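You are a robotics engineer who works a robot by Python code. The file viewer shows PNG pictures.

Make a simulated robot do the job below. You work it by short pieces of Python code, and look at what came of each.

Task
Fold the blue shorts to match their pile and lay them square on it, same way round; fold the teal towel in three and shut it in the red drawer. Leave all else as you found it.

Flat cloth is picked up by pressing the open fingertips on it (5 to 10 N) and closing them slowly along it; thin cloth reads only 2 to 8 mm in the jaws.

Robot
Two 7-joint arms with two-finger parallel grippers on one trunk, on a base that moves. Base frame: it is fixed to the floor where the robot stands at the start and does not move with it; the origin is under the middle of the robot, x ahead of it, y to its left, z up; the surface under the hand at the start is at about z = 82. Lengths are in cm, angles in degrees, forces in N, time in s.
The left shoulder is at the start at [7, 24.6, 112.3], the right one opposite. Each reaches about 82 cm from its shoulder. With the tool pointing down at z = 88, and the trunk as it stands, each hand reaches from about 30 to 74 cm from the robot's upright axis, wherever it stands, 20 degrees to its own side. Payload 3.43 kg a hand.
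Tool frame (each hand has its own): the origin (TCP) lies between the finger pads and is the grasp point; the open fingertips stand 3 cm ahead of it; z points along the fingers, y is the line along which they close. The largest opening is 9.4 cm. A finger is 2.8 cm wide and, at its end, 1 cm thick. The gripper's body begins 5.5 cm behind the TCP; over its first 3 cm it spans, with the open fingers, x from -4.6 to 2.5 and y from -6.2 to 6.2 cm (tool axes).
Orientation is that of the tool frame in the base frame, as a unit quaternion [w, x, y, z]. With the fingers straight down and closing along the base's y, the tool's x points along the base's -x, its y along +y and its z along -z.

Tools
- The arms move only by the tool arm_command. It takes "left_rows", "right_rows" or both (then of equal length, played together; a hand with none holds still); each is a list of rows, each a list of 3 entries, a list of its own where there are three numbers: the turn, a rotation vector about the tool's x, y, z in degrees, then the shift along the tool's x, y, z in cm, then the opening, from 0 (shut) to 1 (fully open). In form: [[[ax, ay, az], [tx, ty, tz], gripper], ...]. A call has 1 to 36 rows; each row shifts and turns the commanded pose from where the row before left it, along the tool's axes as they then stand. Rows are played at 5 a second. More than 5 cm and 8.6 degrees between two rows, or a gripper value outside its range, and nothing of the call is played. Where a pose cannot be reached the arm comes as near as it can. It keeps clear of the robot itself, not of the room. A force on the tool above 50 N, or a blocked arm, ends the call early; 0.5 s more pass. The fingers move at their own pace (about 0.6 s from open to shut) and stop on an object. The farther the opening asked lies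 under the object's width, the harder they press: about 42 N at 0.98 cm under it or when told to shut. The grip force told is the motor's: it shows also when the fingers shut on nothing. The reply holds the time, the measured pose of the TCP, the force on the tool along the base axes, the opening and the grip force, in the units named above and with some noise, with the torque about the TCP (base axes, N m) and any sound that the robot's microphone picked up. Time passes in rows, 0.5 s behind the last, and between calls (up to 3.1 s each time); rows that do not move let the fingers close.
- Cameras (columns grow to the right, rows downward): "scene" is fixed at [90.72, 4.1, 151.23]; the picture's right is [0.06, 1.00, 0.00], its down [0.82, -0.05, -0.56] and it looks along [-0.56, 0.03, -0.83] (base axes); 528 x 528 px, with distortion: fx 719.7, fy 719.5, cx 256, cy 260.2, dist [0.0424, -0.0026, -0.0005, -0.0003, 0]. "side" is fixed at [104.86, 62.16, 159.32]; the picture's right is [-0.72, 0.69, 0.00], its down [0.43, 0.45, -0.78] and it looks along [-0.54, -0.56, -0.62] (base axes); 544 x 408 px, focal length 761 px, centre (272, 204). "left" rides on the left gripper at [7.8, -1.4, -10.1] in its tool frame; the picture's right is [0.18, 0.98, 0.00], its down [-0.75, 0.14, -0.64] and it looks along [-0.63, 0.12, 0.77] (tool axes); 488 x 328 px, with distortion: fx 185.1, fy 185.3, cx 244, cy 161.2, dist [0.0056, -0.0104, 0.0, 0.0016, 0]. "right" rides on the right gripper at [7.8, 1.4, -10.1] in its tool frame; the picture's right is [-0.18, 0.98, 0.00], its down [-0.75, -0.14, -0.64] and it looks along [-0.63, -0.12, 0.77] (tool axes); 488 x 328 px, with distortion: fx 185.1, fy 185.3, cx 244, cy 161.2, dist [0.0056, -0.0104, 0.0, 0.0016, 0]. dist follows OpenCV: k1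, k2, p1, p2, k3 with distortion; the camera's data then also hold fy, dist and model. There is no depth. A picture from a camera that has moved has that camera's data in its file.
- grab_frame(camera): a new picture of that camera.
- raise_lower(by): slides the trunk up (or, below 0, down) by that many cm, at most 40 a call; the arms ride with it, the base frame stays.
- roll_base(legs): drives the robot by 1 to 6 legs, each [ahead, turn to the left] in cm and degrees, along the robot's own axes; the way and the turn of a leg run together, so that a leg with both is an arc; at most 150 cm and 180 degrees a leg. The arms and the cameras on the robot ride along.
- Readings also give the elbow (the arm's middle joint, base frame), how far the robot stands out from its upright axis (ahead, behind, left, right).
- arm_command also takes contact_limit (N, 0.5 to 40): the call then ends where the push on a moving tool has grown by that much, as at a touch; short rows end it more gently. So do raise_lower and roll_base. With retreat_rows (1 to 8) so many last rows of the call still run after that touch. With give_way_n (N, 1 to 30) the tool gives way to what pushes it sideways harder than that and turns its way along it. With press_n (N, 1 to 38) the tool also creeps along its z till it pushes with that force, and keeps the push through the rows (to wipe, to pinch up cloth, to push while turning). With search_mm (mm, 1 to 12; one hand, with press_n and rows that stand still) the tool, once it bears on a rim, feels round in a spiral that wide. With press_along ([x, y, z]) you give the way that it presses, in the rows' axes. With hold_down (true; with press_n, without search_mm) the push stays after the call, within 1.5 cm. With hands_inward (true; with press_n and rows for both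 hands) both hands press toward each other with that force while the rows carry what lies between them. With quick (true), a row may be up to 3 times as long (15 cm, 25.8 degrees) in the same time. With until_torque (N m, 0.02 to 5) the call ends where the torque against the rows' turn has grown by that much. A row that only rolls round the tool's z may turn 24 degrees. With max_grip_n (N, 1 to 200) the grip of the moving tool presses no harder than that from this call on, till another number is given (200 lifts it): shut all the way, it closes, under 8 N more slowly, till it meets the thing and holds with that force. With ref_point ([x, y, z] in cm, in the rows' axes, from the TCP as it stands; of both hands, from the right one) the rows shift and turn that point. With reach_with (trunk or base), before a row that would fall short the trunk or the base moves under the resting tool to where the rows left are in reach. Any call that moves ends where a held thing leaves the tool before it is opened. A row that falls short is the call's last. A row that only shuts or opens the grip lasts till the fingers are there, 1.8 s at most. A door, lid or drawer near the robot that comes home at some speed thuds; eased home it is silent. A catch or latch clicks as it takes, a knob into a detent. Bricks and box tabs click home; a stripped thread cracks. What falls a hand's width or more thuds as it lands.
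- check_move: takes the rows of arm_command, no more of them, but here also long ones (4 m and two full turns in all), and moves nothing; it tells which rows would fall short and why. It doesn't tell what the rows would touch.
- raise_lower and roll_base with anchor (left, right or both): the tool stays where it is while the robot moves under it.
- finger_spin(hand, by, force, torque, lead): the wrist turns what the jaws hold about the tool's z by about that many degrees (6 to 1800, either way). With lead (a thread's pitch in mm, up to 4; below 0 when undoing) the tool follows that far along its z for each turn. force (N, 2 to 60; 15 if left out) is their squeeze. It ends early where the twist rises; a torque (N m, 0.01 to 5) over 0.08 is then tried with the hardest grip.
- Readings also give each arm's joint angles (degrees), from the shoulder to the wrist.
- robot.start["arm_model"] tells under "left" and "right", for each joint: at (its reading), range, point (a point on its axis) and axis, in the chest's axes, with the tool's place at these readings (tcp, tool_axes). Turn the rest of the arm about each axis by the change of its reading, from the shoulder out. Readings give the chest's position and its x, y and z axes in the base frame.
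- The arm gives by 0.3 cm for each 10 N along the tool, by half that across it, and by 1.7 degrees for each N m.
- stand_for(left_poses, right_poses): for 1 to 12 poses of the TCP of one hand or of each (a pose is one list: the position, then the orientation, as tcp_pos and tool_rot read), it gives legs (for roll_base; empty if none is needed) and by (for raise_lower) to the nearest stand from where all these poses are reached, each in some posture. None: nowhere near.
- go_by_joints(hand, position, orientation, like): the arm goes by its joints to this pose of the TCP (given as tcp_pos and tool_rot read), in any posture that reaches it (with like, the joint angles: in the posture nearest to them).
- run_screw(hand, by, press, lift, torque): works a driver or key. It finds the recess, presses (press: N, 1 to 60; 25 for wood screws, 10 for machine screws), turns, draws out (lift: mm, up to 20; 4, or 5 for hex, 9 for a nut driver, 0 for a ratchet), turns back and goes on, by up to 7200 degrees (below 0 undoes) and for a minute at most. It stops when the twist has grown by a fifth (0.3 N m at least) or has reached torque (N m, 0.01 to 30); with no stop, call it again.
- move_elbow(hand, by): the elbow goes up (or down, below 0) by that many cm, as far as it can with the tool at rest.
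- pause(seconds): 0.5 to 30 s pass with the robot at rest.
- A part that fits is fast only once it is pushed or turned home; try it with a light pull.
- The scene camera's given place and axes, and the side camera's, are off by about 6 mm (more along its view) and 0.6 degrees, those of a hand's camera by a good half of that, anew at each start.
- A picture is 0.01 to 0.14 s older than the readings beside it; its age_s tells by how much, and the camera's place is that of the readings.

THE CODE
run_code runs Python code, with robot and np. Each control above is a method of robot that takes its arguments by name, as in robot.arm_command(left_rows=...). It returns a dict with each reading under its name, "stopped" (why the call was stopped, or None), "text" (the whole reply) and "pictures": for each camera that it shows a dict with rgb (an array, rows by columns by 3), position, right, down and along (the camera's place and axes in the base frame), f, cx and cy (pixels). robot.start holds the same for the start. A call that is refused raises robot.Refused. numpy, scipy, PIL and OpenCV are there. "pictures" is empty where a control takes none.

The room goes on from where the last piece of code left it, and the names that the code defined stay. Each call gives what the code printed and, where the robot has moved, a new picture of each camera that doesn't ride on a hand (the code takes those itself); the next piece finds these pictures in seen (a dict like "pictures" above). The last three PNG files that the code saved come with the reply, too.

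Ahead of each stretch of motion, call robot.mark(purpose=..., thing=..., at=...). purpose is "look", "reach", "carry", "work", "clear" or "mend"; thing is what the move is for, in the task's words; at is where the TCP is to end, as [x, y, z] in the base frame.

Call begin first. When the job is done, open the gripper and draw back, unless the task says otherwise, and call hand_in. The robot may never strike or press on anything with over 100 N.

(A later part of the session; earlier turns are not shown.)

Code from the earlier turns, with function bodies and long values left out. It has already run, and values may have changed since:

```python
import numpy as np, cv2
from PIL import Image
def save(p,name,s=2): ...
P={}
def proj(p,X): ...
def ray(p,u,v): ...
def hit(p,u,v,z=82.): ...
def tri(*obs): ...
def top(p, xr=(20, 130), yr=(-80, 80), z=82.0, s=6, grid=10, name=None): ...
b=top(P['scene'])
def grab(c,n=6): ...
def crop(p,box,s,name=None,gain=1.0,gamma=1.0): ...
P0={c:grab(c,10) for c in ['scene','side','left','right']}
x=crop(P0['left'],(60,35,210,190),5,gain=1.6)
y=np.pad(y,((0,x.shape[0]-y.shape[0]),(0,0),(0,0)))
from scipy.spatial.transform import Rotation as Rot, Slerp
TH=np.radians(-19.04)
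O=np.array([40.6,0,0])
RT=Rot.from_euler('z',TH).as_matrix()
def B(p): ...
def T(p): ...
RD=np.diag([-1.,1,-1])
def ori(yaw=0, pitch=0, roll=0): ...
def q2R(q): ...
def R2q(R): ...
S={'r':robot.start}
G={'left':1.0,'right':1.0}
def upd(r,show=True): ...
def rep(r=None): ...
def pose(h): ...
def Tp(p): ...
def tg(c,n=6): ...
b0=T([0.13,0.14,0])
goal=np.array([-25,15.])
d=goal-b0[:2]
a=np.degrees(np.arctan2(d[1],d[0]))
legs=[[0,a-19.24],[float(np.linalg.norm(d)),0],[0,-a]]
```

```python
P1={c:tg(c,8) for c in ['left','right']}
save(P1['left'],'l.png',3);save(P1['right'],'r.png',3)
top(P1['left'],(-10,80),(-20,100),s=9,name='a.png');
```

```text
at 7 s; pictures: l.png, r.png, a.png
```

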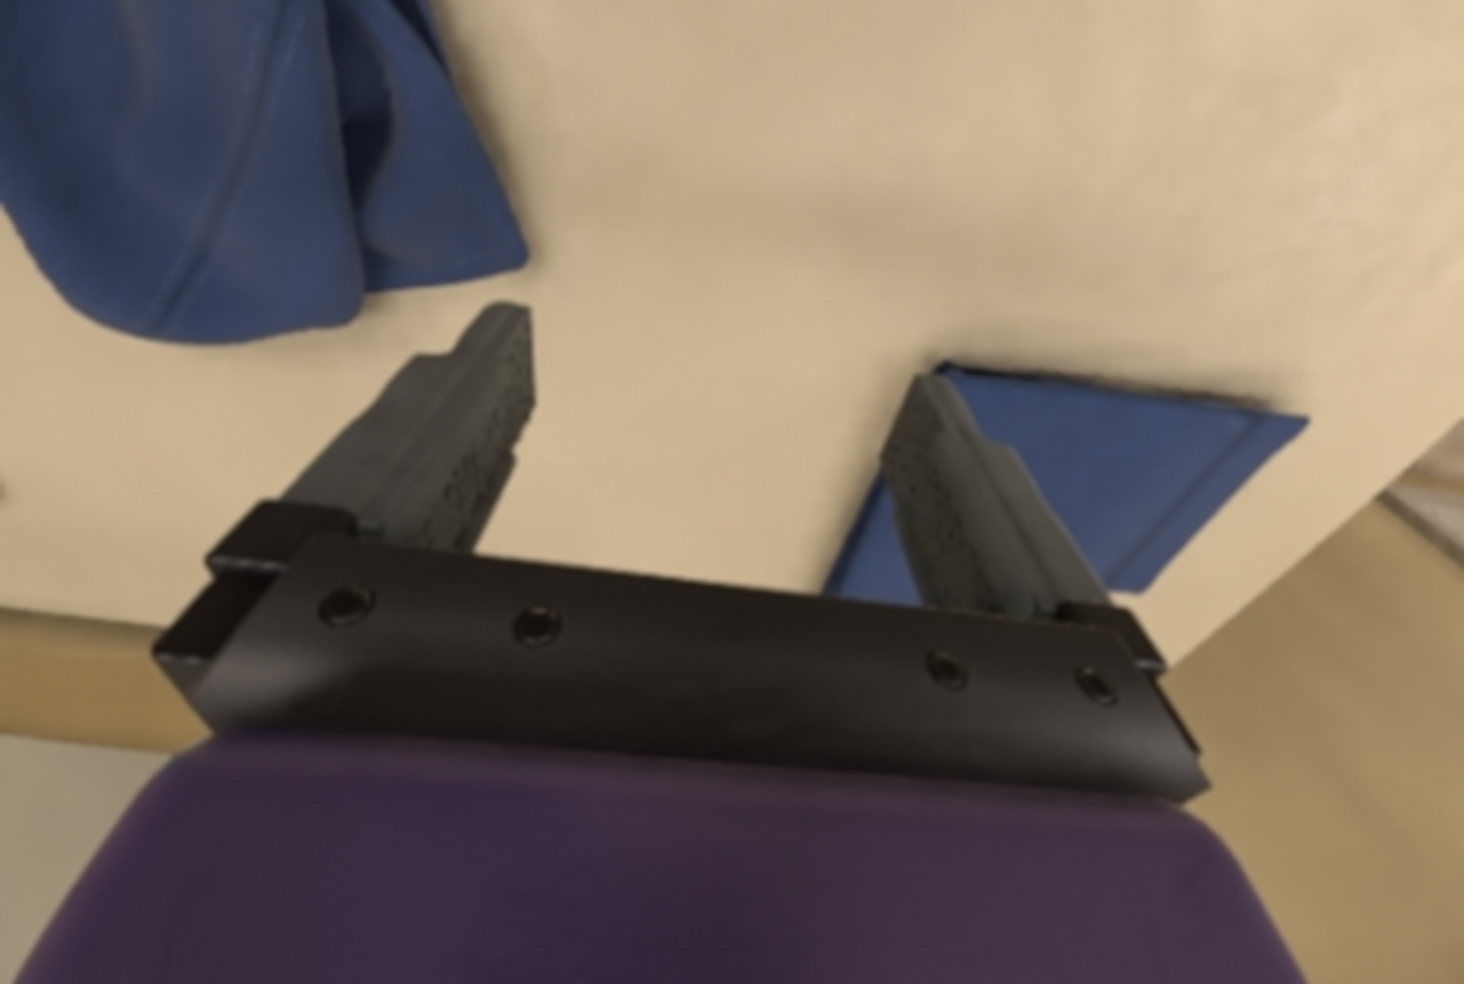

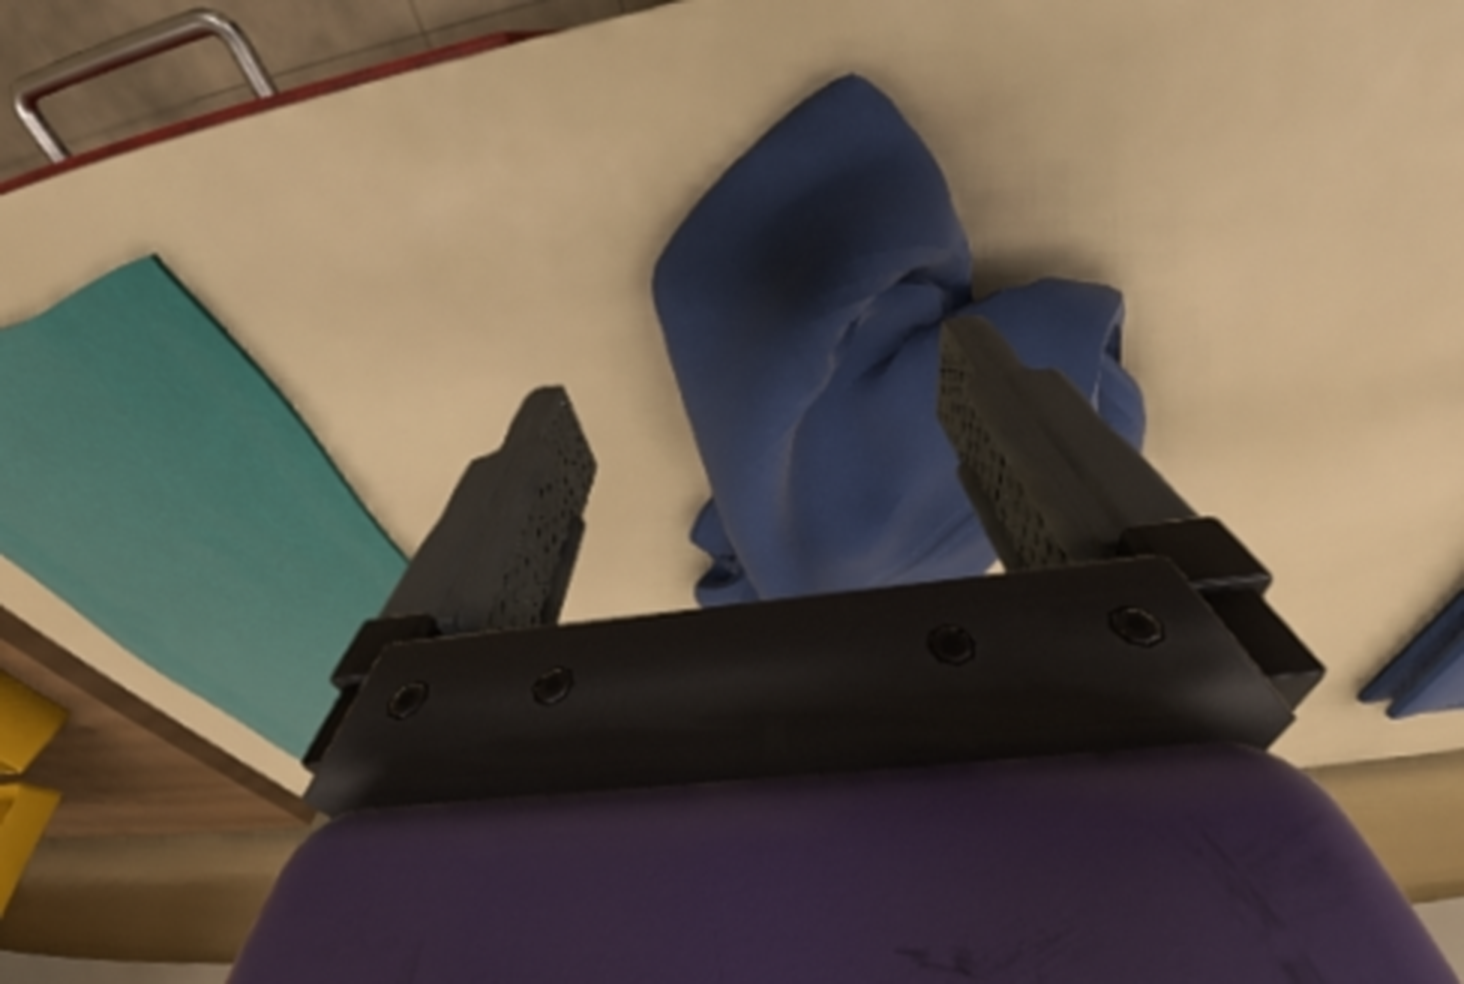

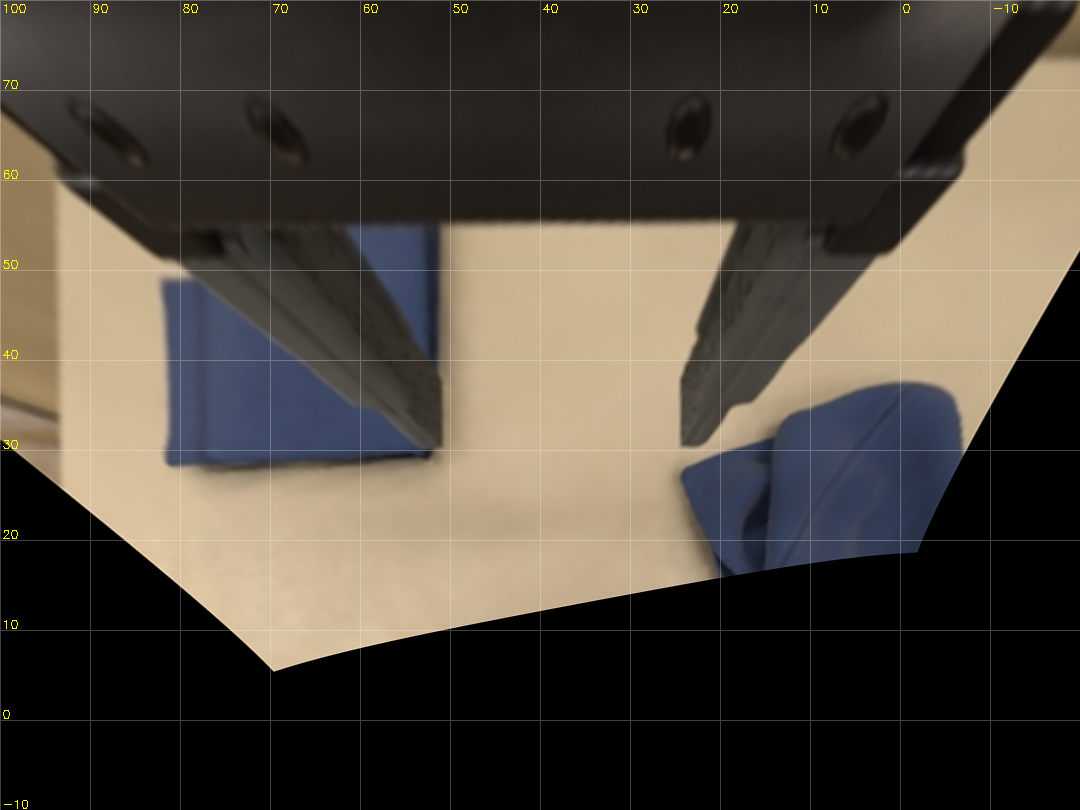

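```python
def mkrows(h,poses,start=None):
    p,R=start or pose(h); rows=[]
    for (pn,Rn,g) in poses:
        rows.append([np.degrees(Rot.from_matrix(R.T@Rn).as_rotvec()).round(4).tolist(),(R.T@(pn-p)).round(4).tolist(),float(np.clip(g,0,1))])
        p,R=pn,Rn
    return rows
from scipy.interpolate import PchipInterpolator, CubicSpline
def path(h,wps,start=None):
    # wps: list of (posT or None, R or None, grip or None); returns key arrays in base frame
    p,R=start or pose(h); ps=[p];Rs=[R];gs=[G[h]]
    for w in wps:
        w=list(w)+[None]*(3-len(w))
        ps.append(ps[-1] if w[0] is None else B(w[0])); Rs.append(Rs[-1] if w[1] is None else w[1]); gs.append(gs[-1] if w[2] is None else w[2])
    return np.array(ps),Rs,np.array(gs,float)
def plan(left=None,right=None,step=3.5,astep=7.,n=None,ease=True,starts={},hold=0):
    K={h:path(h,w,starts.get(h)) for h,w in (('left',left),('right',right)) if w}
    m=max(len(k[0]) for k in K.values()); assert all(len(k[0])==m for k in K.values())
    seg=np.full(m-1,1e-3)
    for ps,Rs,gs in K.values():
        for i in range(m-1):
            seg[i]=max(seg[i],np.linalg.norm(ps[i+1]-ps[i])/step,np.degrees(Rot.from_matrix(Rs[i].T@Rs[i+1]).magnitude())/astep)
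    t=np.r_[0,np.cumsum(seg)]; N=n or max(1,int(np.ceil(t[-1]))+(2 if ease else 0))
    while True:
        w=np.ones(N)
        if ease and N>=5: w[0]=w[-1]=.35; w[1]=w[-2]=.75
        s=np.cumsum(w)/w.sum()*t[-1]; s[-1]=t[-1]; out={}; ok=True
        for h,(ps,Rs,gs) in K.items():
            pp=PchipInterpolator(t,ps)(s); RR=Slerp(t,Rot.from_matrix(np.array(Rs)))(np.clip(s,0,t[-1])).as_matrix(); gg=np.interp(s,t,gs)
            rows=mkrows(h,list(zip(pp,RR,gg)),(ps[0],Rs[0]))
            rows+=[[[0,0,0],[0,0,0],rows[-1][2]]]*hold
            if max(np.linalg.norm(r[0]) for r in rows)>8.5 or max(np.linalg.norm(r[1]) for r in rows)>4.95: ok=False
            out[h+'_rows']=rows
        if ok: return out
        N+=1
def chk(**kw):
    o=plan(**kw); n=len(list(o.values())[0]); print('rows',n)
    if n>36: o=plan(**dict(kw,n=None)); 
    print(robot.check_move(**{k:v[:36] for k,v in o.items()})['text']); return o
def run(o,show=True,**kw):
    n=len(list(o.values())[0]); k=int(np.ceil(n/36)); c=int(np.ceil(n/k))
    for i in range(0,n,c):
        part={a:v[i:i+c] for a,v in o.items()}
        r=robot.arm_command(**part,**kw); upd(r,False)
        for a,v in part.items(): G[a.split('_')[0]]=v[-1][2]
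        if r['stopped']: break
    if show: rep(r)
    return r
o=chk(left=[([31,62,108],ori(0,8))],right=[([18,-6,102],ori(45,6)),([34,-15,101],ori(100,12))])
```

```text
Traceback (most recent call last):
  File "code6", line 49, in <module>
    o=chk(left=[([31,62,108],ori(0,8))],right=[([18,-6,102],ori(45,6)),([34,-15,101],ori(100,12))])
  File "code6", line 37, in chk
    o=plan(**kw); n=len(list(o.values())[0]); print('rows',n)
  File "code6", line 18, in plan
    m=max(len(k[0]) for k in K.values()); assert all(len(k[0])==m for k in K.values())
                                                 ~~~^^^^^^^^^^^^^^^^^^^^^^^^^^^^^^^^^^
AssertionError
at 7 s; pictures: none, as the robot has not moved
```

```python
o=chk(left=[([26,49,107.5],ori(0,4)),([31,62,108],ori(0,8))],right=[([20,-6,101],ori(48,6)),([34,-15,101],ori(100,12))])
```

```text
rows 17
every row is in reach
at 7 s; pictures: scene, side
```

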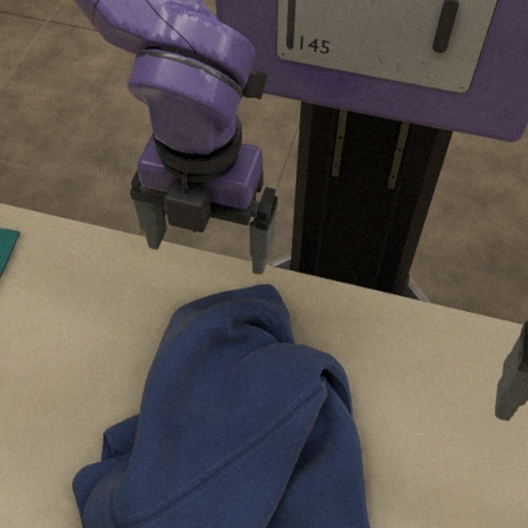

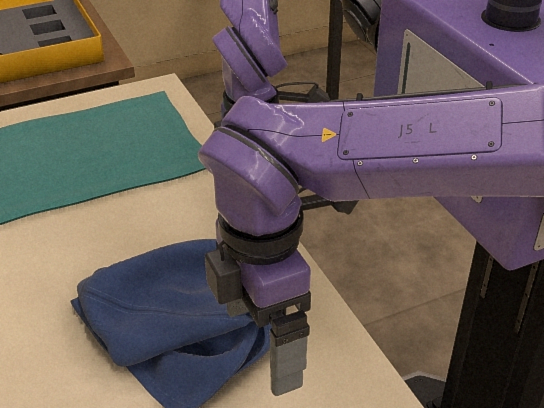

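```python
robot.mark(purpose='look',thing='pile of shorts and the waistband of the blue shorts',at=B([31,62,108]).tolist())
run(o)
P2={c:tg(c,8) for c in ['left','right']}
crop(P2['left'],(90,0,420,220),4,'l.png',gain=1.4);crop(P2['right'],(60,0,420,220),4,'r.png',gain=1.7)
top(P2['left'],(20,70),(40,95),z=85,s=18,grid=5,name='a.png');
```

```text
t 11.2 stopped: None
  left T [ 30.94  61.92 108.01] z [ 0.14 -0.   -0.99] y [ 0.  1. -0.] F [-0.3 -1.  -0.2] w 9.39 gf 0.0 q [144.1, 53.5, 31.8, 73.8, -30.6, -97.3, 33.9] elb [ -5.  62. 126.]
  right T [ 34.03 -15.03 100.97] z [-0.03  0.21 -0.98] y [-0.98 -0.17 -0.  ] F [-0.   0.1  0. ] w 9.39 gf 0.1 q [116.8, 44.7, 58.9, 71.4, -25.6, -100.2, -49.7] elb [  2. -28. 121.]
  base [-25.2  14.7] -0.2 chest z 112.31
  > left joints allow a turn about the tool's z of: [220.0, -190.0]
  > right joints allow a turn about the tool's z of: [270.0, -140.0]
at 11 s; pictures: scene, side, l.png, r.png, a.png
```

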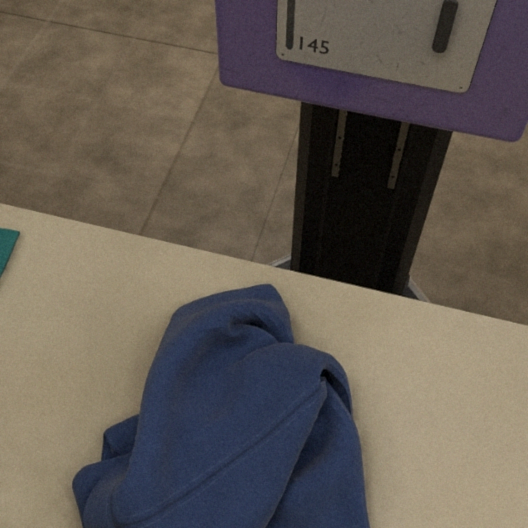

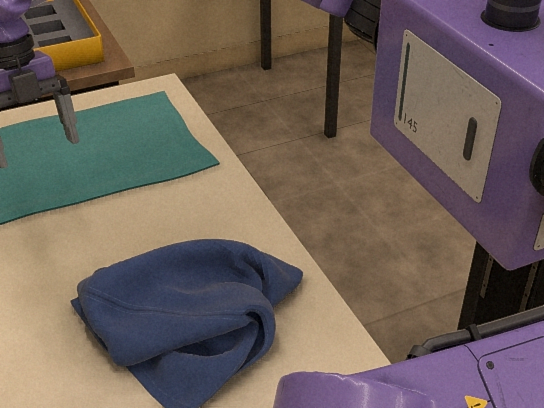

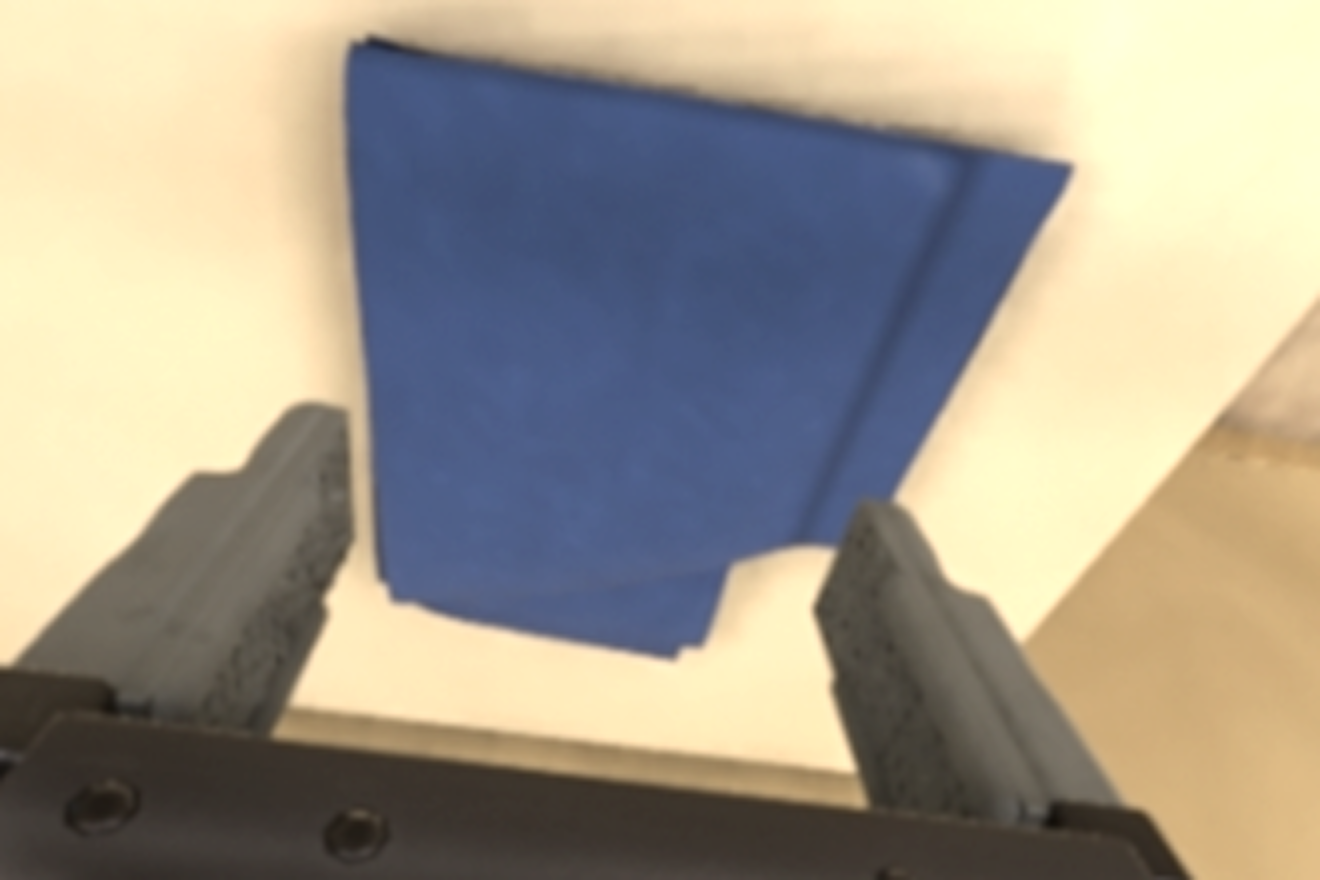

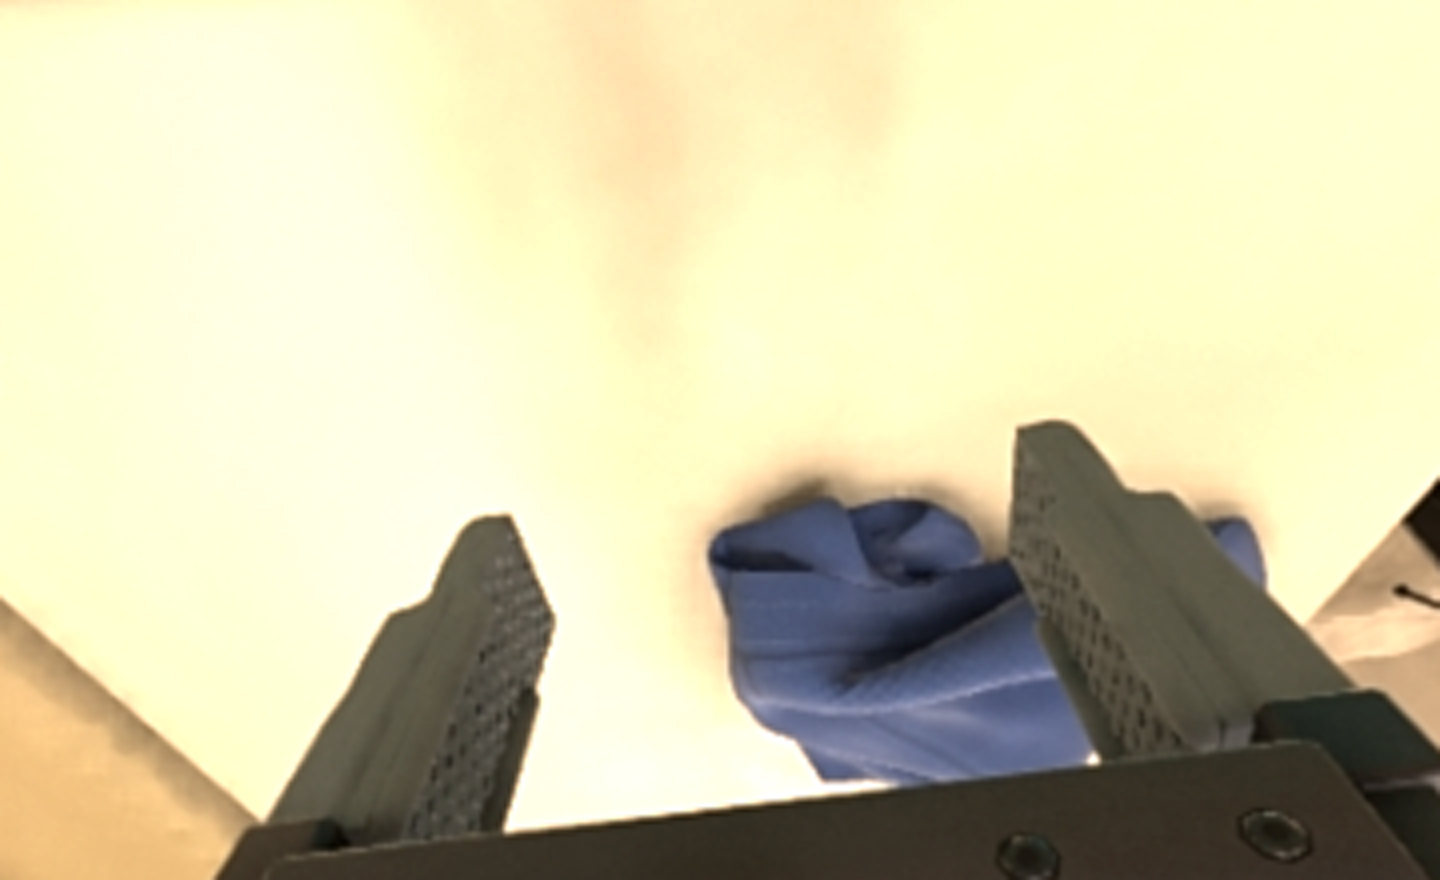

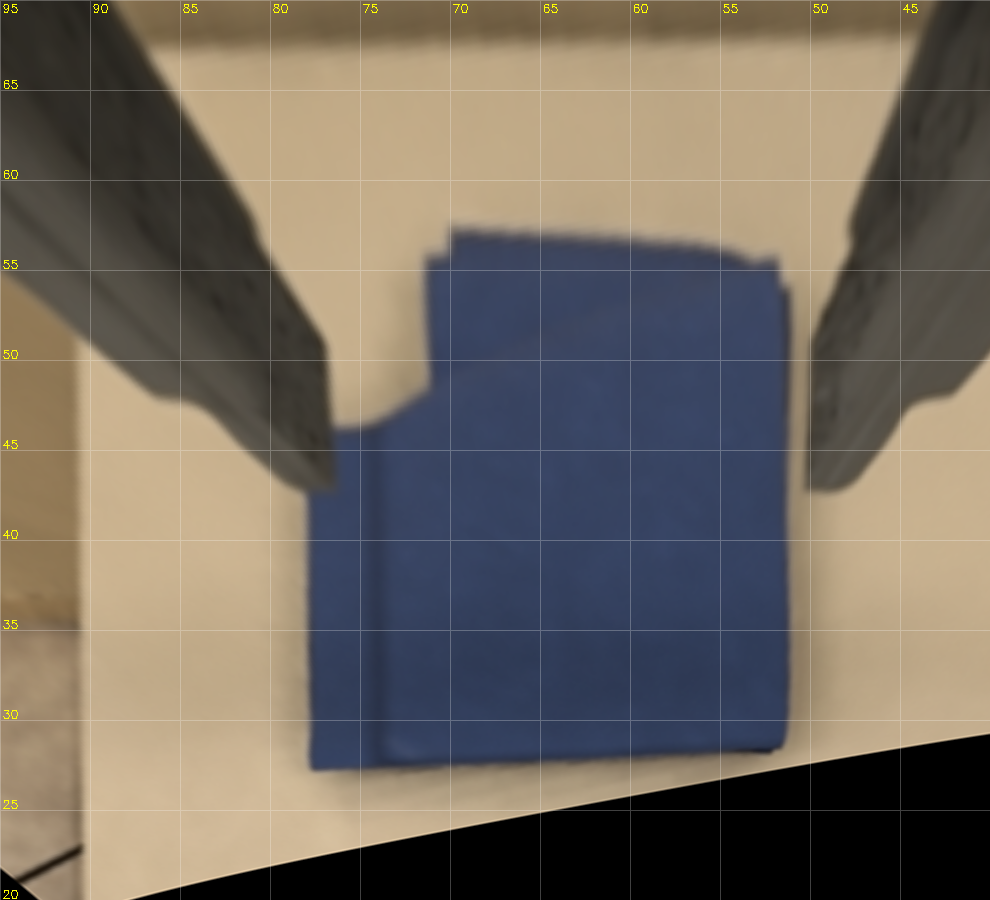

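```python
for c in P0: 
    if 'T' not in P0[c]: P0[c]=Tp(P0[c]); P0[c]['T']=1
L2=lambda x,y:(P2['left'],90+(x+.5)/4-.5,(y+.5)/4-.5)
L1=lambda x,y:(P1['left'],(x+.5)/3-.5,(y+.5)/3-.5)
print('pile waist near',tri(L2(1074,166),L1(1310,420)))
print('pile waist seam near',tri(L2(968,155),L1(1258,416)))
P2['right']=tg('right',20); P2['scene']=tg('scene',10); P2['side']=tg('side',10)
crop(P2['right'],(225,110,390,205),9,'r.png',gain=2.4,gamma=1.1)
crop(P1['right'],(205,15,395,210),6,'l.png',gain=2.6)
a=top(P2['scene'],(-2,42),(-14,30),z=86,s=16,grid=5);b=top(P2['side'],(-2,42),(-14,30),z=86,s=16,grid=5)
Image.fromarray(np.clip(np.hstack([a,b])*1.5,0,255).astype(np.uint8)).save('a.png')
```

```text
pile waist near (array([27.29302183, 77.91457103, 84.71145107]), [0.01183937311738515, 0.011839373117387928])
pile waist seam near (array([27.65644545, 73.82311966, 84.89815159]), [0.013225253610976867, 0.013225253610984793])
at 11 s; pictures: r.png, l.png, a.png
```

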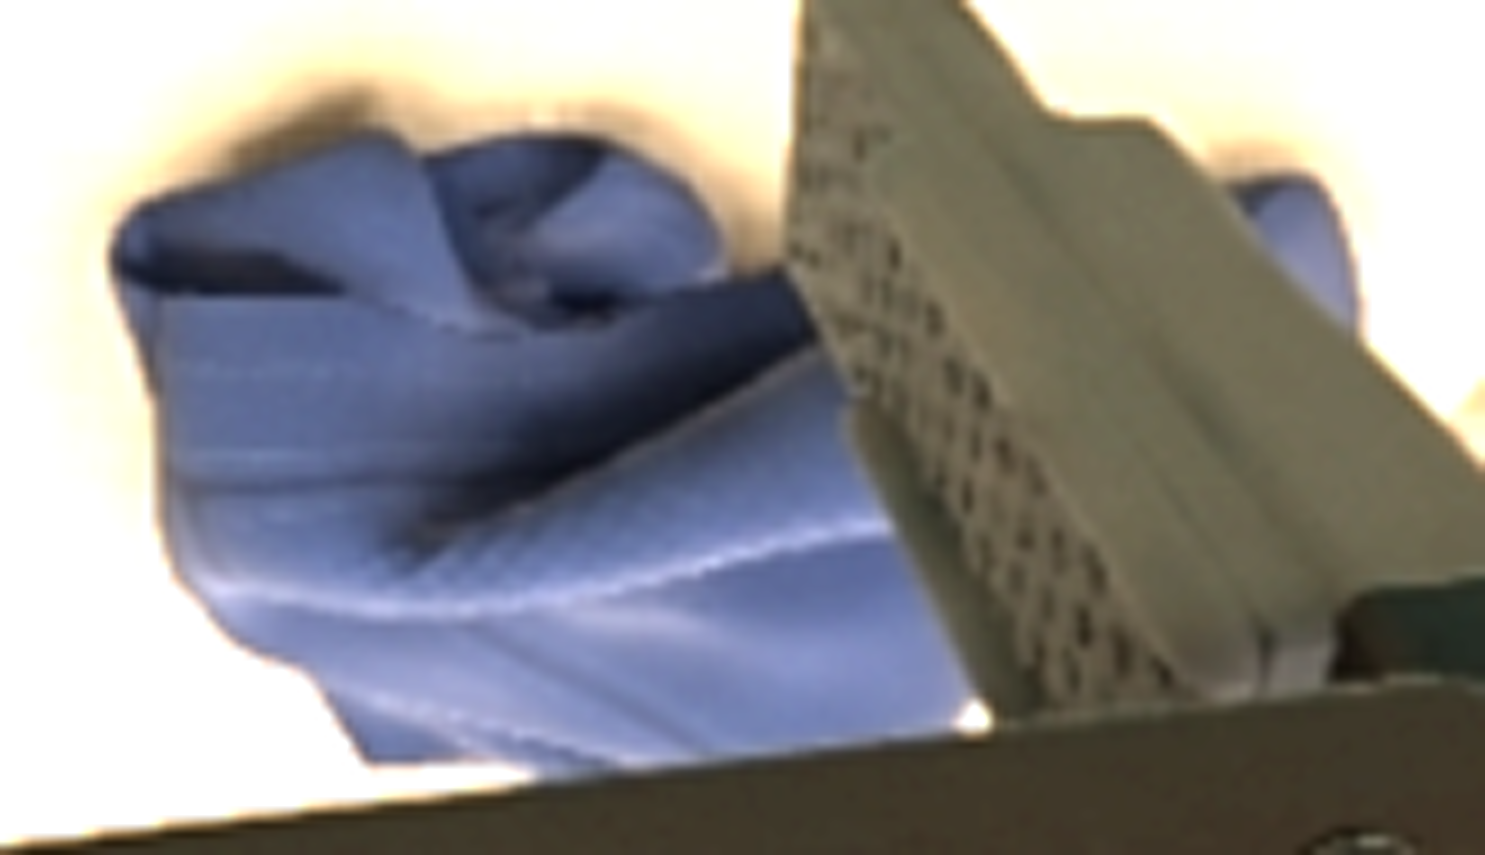

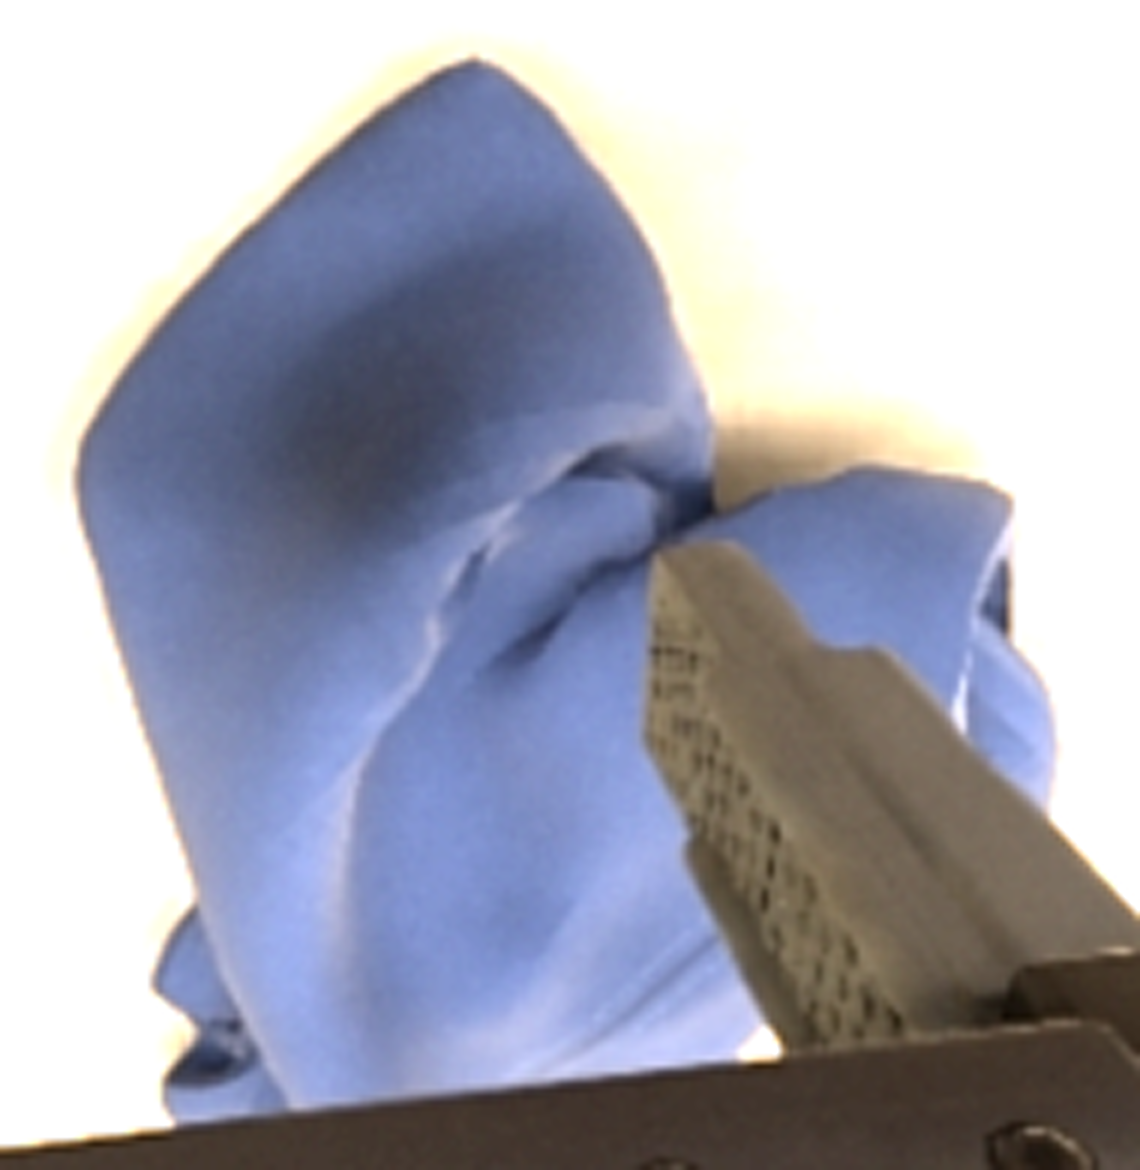

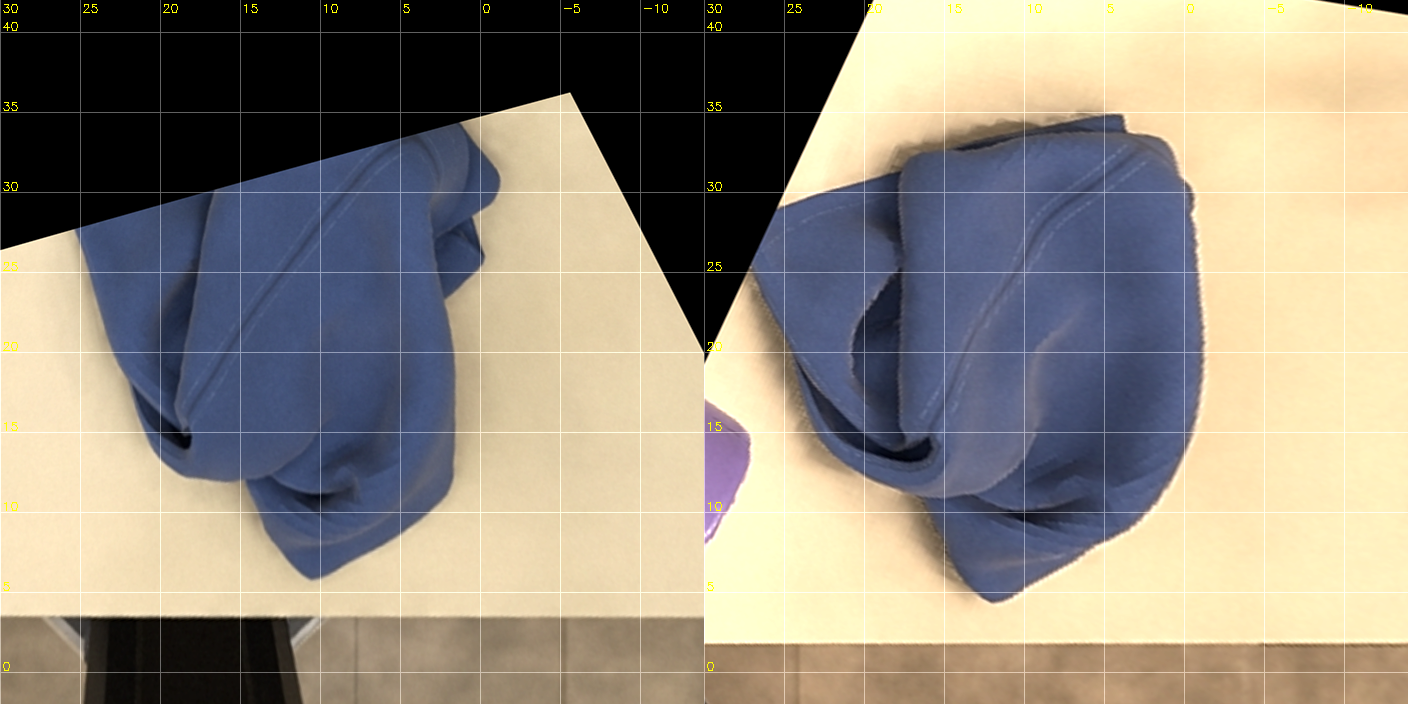

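```python
R2=lambda x,y:(P2['right'],225+(x+.5)/9-.5,110+(y+.5)/9-.5)
SC=lambda x,y:(P0['scene'],60+(x+.5)/4-.5,270+(y+.5)/4-.5)
SD=lambda x,y:(P0['side'],55+(x+.5)/5-.5,225+(y+.5)/5-.5)
print('crotch',tri(SC(1050,435),SD(955,447)))
print('loop tip',tri(R2(375,135),SC(50,860)))
print('small',tri(R2(610,150),SC(178,655)))
print('far corner',tri(R2(112,245),SD(80,382)))
for z in (83,85,87): print(z,[hit(*R2(x,y),z).round(1) for x,y in [(160,300),(500,335),(790,270),(170,490)]])
robot.mark(purpose='reach',thing='waistband corner of the blue shorts',at=B([21,-10,96]).tolist())
run(plan(right=[([21,-10,96],ori(92,16))]))
P3={'right':tg('right',16)}
crop(P3['right'],(130,40,400,215),5,'r.png',gain=2.4,gamma=1.0);
```

```text
crotch (array([15.88469843, 18.36953483, 88.5233361 ]), [0.3334835390034364, 0.3334835390034306])
loop tip (array([29.91641809, -2.09452041, 82.96537157]), [0.5950382748205284, 0.5950382748205294])
small (array([24.6430175 , -1.24206701, 82.71572103]), [0.3511946685557082, 0.35119466855571024])
far corner (array([34.68879587,  0.93093394, 82.98433191]), [0.10175962043023735, 0.10175962043023466])
83 [array([33.8,  2.7, 83. ]), array([25.8,  4.2, 83. ]), array([19.5,  2.3, 83. ]), array([33.6,  9.8, 83. ])]
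85 [array([33.8,  0.6, 85. ]), array([26.5,  2. , 85. ]), array([20.7,  0.2, 85. ]), array([33.6,  7.1, 85. ])]
87 [array([33.8, -1.5, 87. ]), array([27.1, -0.2, 87. ]), array([21.8, -1.8, 87. ]), array([33.7,  4.5, 87. ])]
t 12.9 stopped: None
  left T [ 30.95  61.93 107.98] z [ 0.14 -0.   -0.99] y [ 0.  1. -0.] F [ 0.3 -0.6 -0.1] w 9.39 gf 0.1 q [144.1, 53.5, 31.8, 73.9, -30.7, -97.2, 33.9] elb [ -5.  62. 126.]
  right T [ 20.96 -10.01  96.  ] z [-0.01  0.27 -0.96] y [-1.   -0.04  0.  ] F [ 0.7 -0.3 -0.3] w 9.39 gf 0.0 q [125.3, 65.2, 52.8, 112.3, -41.3, -84.3, -29.4] elb [ -6. -35. 119.]
  base [-25.2  14.7] -0.2 chest z 112.36
  > right joints allow a turn about the tool's z of: [280.0, -150.0]
at 13 s; pictures: scene, side, r.png
```

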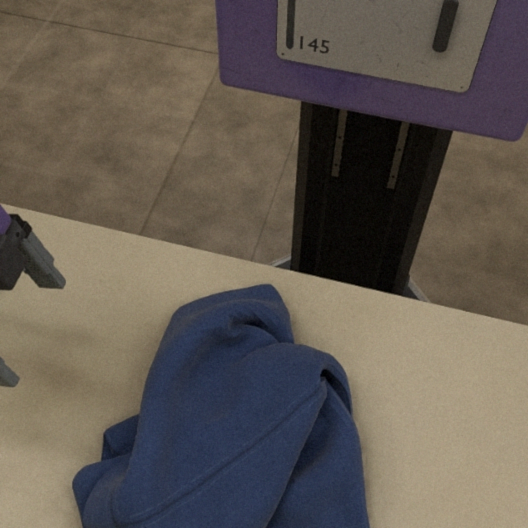

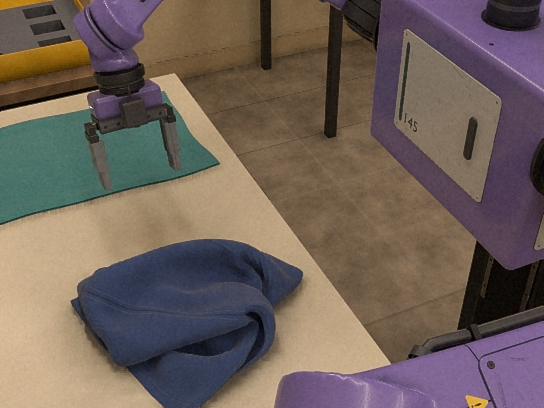

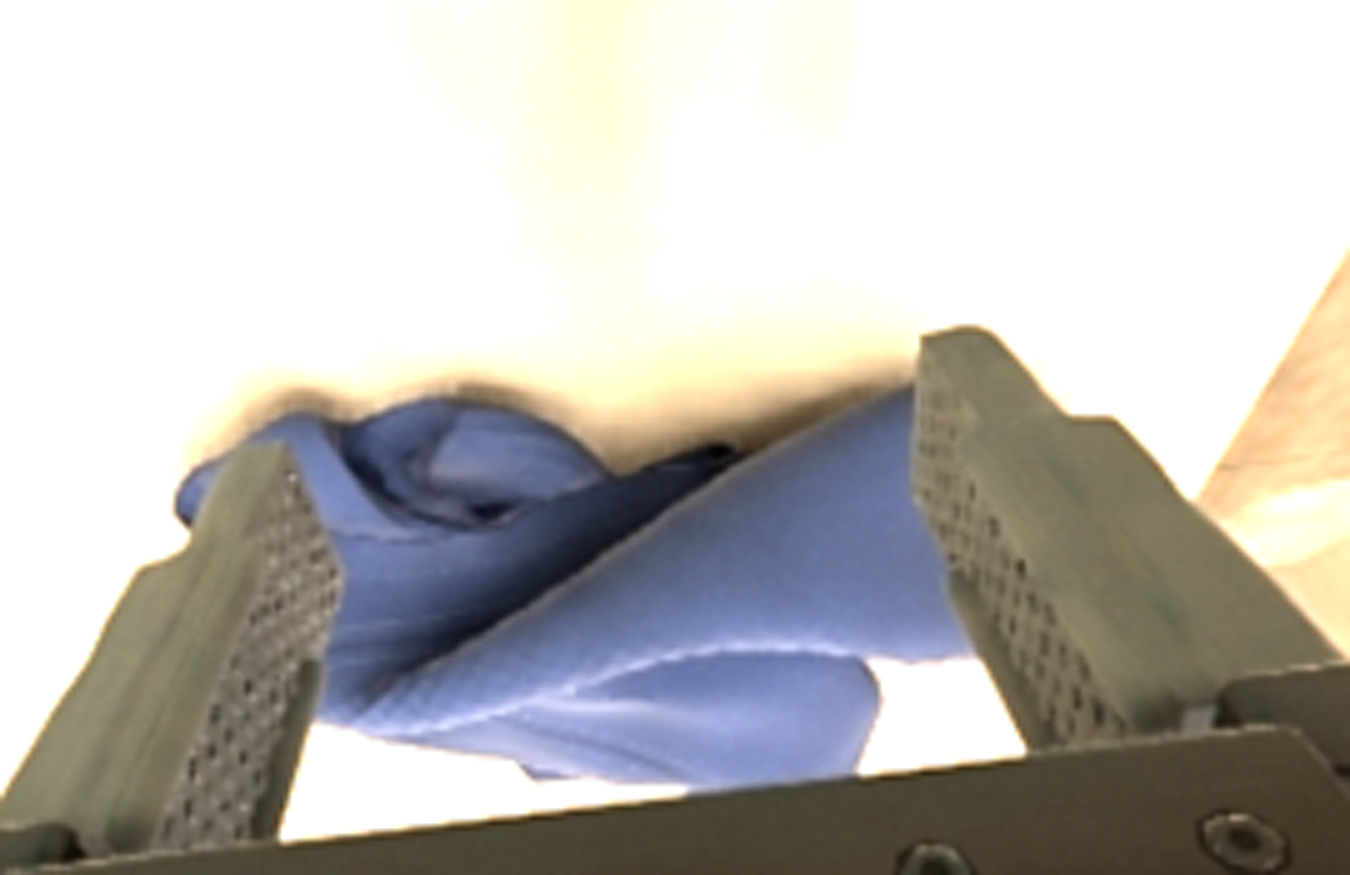

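```python
def dens(pl,n=30):
    pl=np.array(pl,float); return np.vstack([np.linspace(pl[i],pl[i+1],n) for i in range(len(pl)-1)])
def match(fa,pa,fb,pb):
    D=dens(pb)
    for a in pa:
        c=[tri(fa(*a),fb(*b)) for b in D]; i=int(np.argmin([x[1][0] for x in c])); print(a,D[i].round(0),c[i][0].round(1),round(c[i][1][0],2))
R3=lambda x,y:(P3['right'],130+(x+.5)/5-.5,40+(y+.5)/5-.5)
print('seam'); match(SC,[(260,1027),(330,1005),(400,968),(560,870),(880,610)],SD,[(125,322),(200,350),(370,420),(520,425),(690,450),(955,447)])
print('band seam'); match(SC,[(215,1020),(203,950),(207,890)],R2,[(165,492),(300,487),(500,480)])
print('band edge',tri(R2(500,335),R3(430,542)),tri(R2(610,150),R3(460,412)))
print('band edge/scene'); match(SC,[(97,1020),(100,980),(140,905),(190,855)],R2,[(160,300),(340,298),(500,335),(620,322)])
```

```text
seam
(260, 1027) [125. 322.] [33.7  5.5 88.9] 0.21
(330, 1005) [135. 326.] [33.4  7.  90.2] 0.01
(400, 968) [192. 347.] [32.2  8.1 89.9] 0.0
(560, 870) [347. 410.] [29.1 10.4 88.4] 0.01
(880, 610) [690. 450.] [21.7 15.6 88.7] 0.03
band seam
(215, 1020) [170. 492.] [33.7  4.1 87.3] 0.01
(203, 950) [226. 490.] [32.5  3.5 87.8] 0.01
(207, 890) [281. 488.] [31.4  3.1 88.1] 0.01
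band edge (array([26.5026625 ,  1.8622225 , 85.15833666]), [0.04331204645062045, 0.043312046450611964]) (array([24.6306137 , -1.98054761, 83.71362864]), [0.05468079314057684, 0.054680793140592425])
band edge/scene
(97, 1020) [160. 300.] [33.8  0.9 84.6] 0.05
(100, 980) [191. 300.] [33.1  0.7 84.9] 0.01
(140, 905) [278. 299.] [31.3  0.9 84.8] 0.02
(190, 855) [340. 298.] [29.9  1.4 84.3] 0.01
at 13 s; pictures: none, as the robot has not moved
```

```python
robot.mark(purpose='reach',thing='waistband of the blue shorts',at=B([31.5,3.9,87.8]).tolist())
run(plan(right=[([31.5,-1.5,95],ori(90,28),.82),([31.5,1.2,92.2],ori(90,28),.82)]),show=False)
run(plan(right=[([31.5,3.9,87.8],ori(90,28),.82)],step=1.0,ease=False),contact_limit=9)
P4={'right':tg('right',4)}
crop(P4['right'],(130,40,400,215),4,'r.png',gain=2.4,gamma=1.0);
```

```text
t 17.4 stopped: None
  left T [ 30.95  61.93 107.98] z [ 0.14 -0.   -0.99] y [ 0.  1. -0.] F [-0.7 -0.1 -0.4] w 9.39 gf 0.2 q [144.1, 53.5, 31.8, 73.9, -30.7, -97.2, 33.9] elb [ -5.  62. 126.]
  right T [31.52  3.88 87.89] z [ 0.    0.47 -0.88] y [-1.  0. -0.] F [ 0.4 -1.5  0.4] w 7.69 gf 0.1 q [102.0, 35.6, 60.2, 83.7, -34.8, -60.7, -43.8] elb [  7. -24. 116.]
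  base [-25.2  14.7] -0.2 chest z 112.35
  > right joints allow a turn about the tool's z of: [270.0, -140.0]
at 18 s; pictures: scene, side, r.png
```

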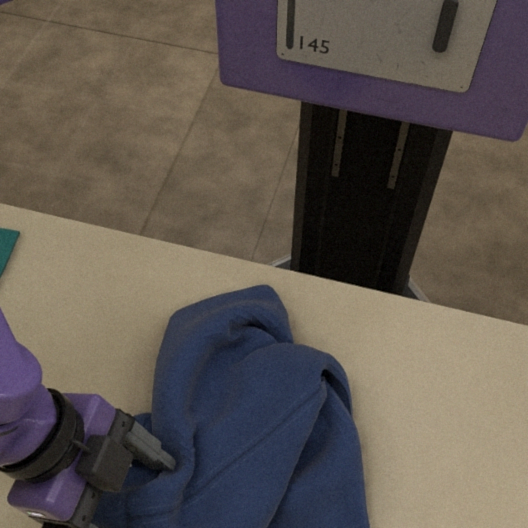

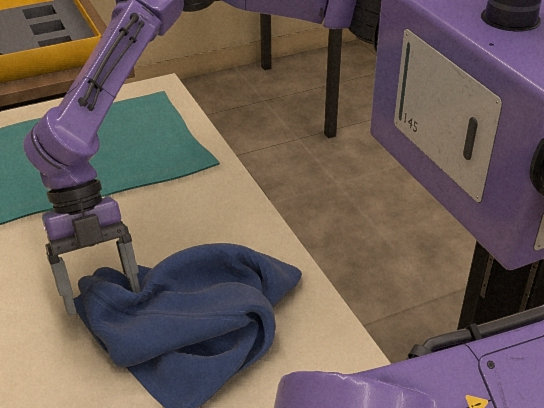

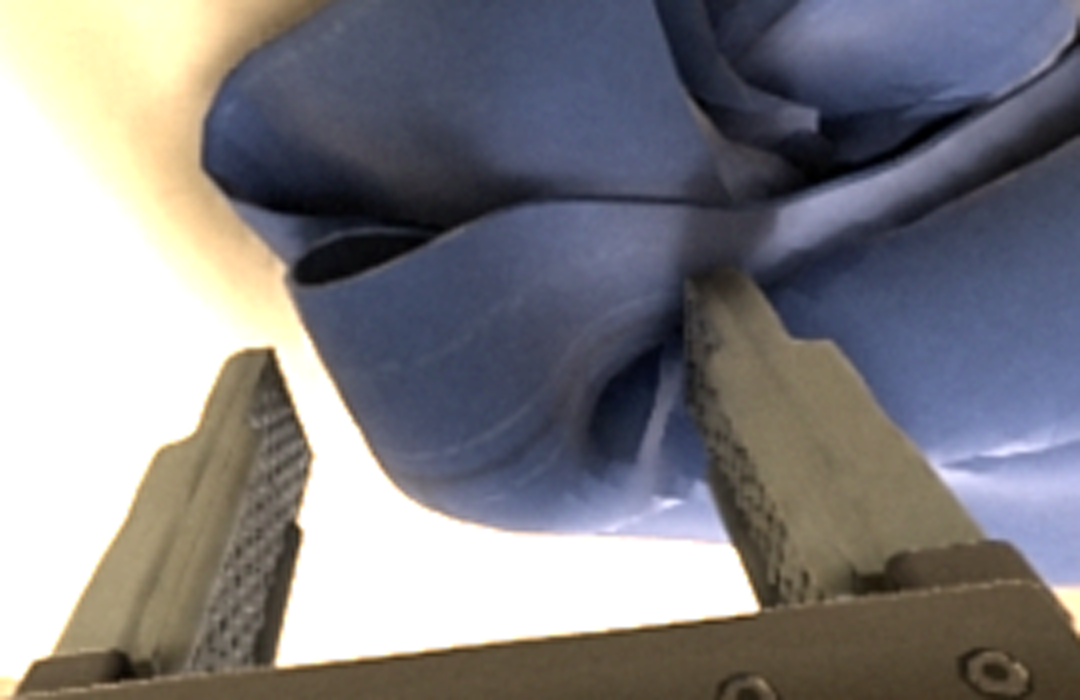

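```python
def grip(n=6,hold=2,show=True,kw={},**gs):
    o={h+'_rows':[[[0,0,0],[0,0,0],float(x)] for x in list(np.linspace(G[h],g,n+1)[1:])+[g]*hold] for h,g in gs.items()}
    return run(o,show=show,**kw)
r=grip(right=0)
if r['right_grip_width']>0.12:
    robot.mark(purpose='work',thing='blue shorts, lifted to unravel',at=B([20,12,126]).tolist())
    o=plan(right=[([30,5,100],ori(90,30)),([20,12,126],ori(90,50))],left=[([27,58,108],ori(-20,12)),([14,44,108],ori(-75,35))],step=3,hold=2)
    run(o)
    P5={c:tg(c,4) for c in ['left','right']}
    save(P5['left'],'l.png');save(P5['right'],'r.png')
```

```text
t 29.6 stopped: None
  left T [ 30.93  61.93 107.99] z [ 0.14 -0.   -0.99] y [ 0.  1. -0.] F [-0.4 -0.1 -0.2] w 9.39 gf 0.0 q [144.1, 53.5, 31.8, 73.9, -30.7, -97.2, 33.9] elb [ -5.  62. 126.]
  right T [31.45  3.86 87.82] z [-0.    0.47 -0.88] y [-1.  0.  0.] F [-0.3 -0.7  0.4] w 0.81 gf 22.5 q [102.0, 35.7, 60.0, 83.8, -34.7, -60.5, -43.6] elb [  7. -24. 116.]
  base [-25.2  14.7] -0.2 chest z 112.35
  > right joints allow a turn about the tool's z of: [270.0, -140.0]
t 33.6 stopped: None
  left T [ 14.12  43.95 108.05] z [ 0.15 -0.55 -0.82] y [ 0.96  0.26 -0.  ] F [ 1.   1.3 -0.3] w 9.39 gf 0.0 q [154.6, 94.9, 47.8, 123.8, -26.6, -101.5, -7.6] elb [-17.  69. 111.]
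  right T [ 19.89  12.09 125.95] z [ 0.01  0.76 -0.64] y [-1.    0.   -0.01] F [-0.1 -0.7 -4. ] w 0.8 gf 22.4 q [132.7, 42.3, 79.4, 95.4, -6.4, -75.9, -17.0] elb [ -1. -27. 128.]
  base [-25.2  14.7] -0.2 chest z 112.36
  > left joints allow a turn about the tool's z of: [160.0, -180.0]
  > right joints allow a turn about the tool's z of: [220.0, -190.0]
at 35 s; pictures: scene, side, l.png, r.png
```

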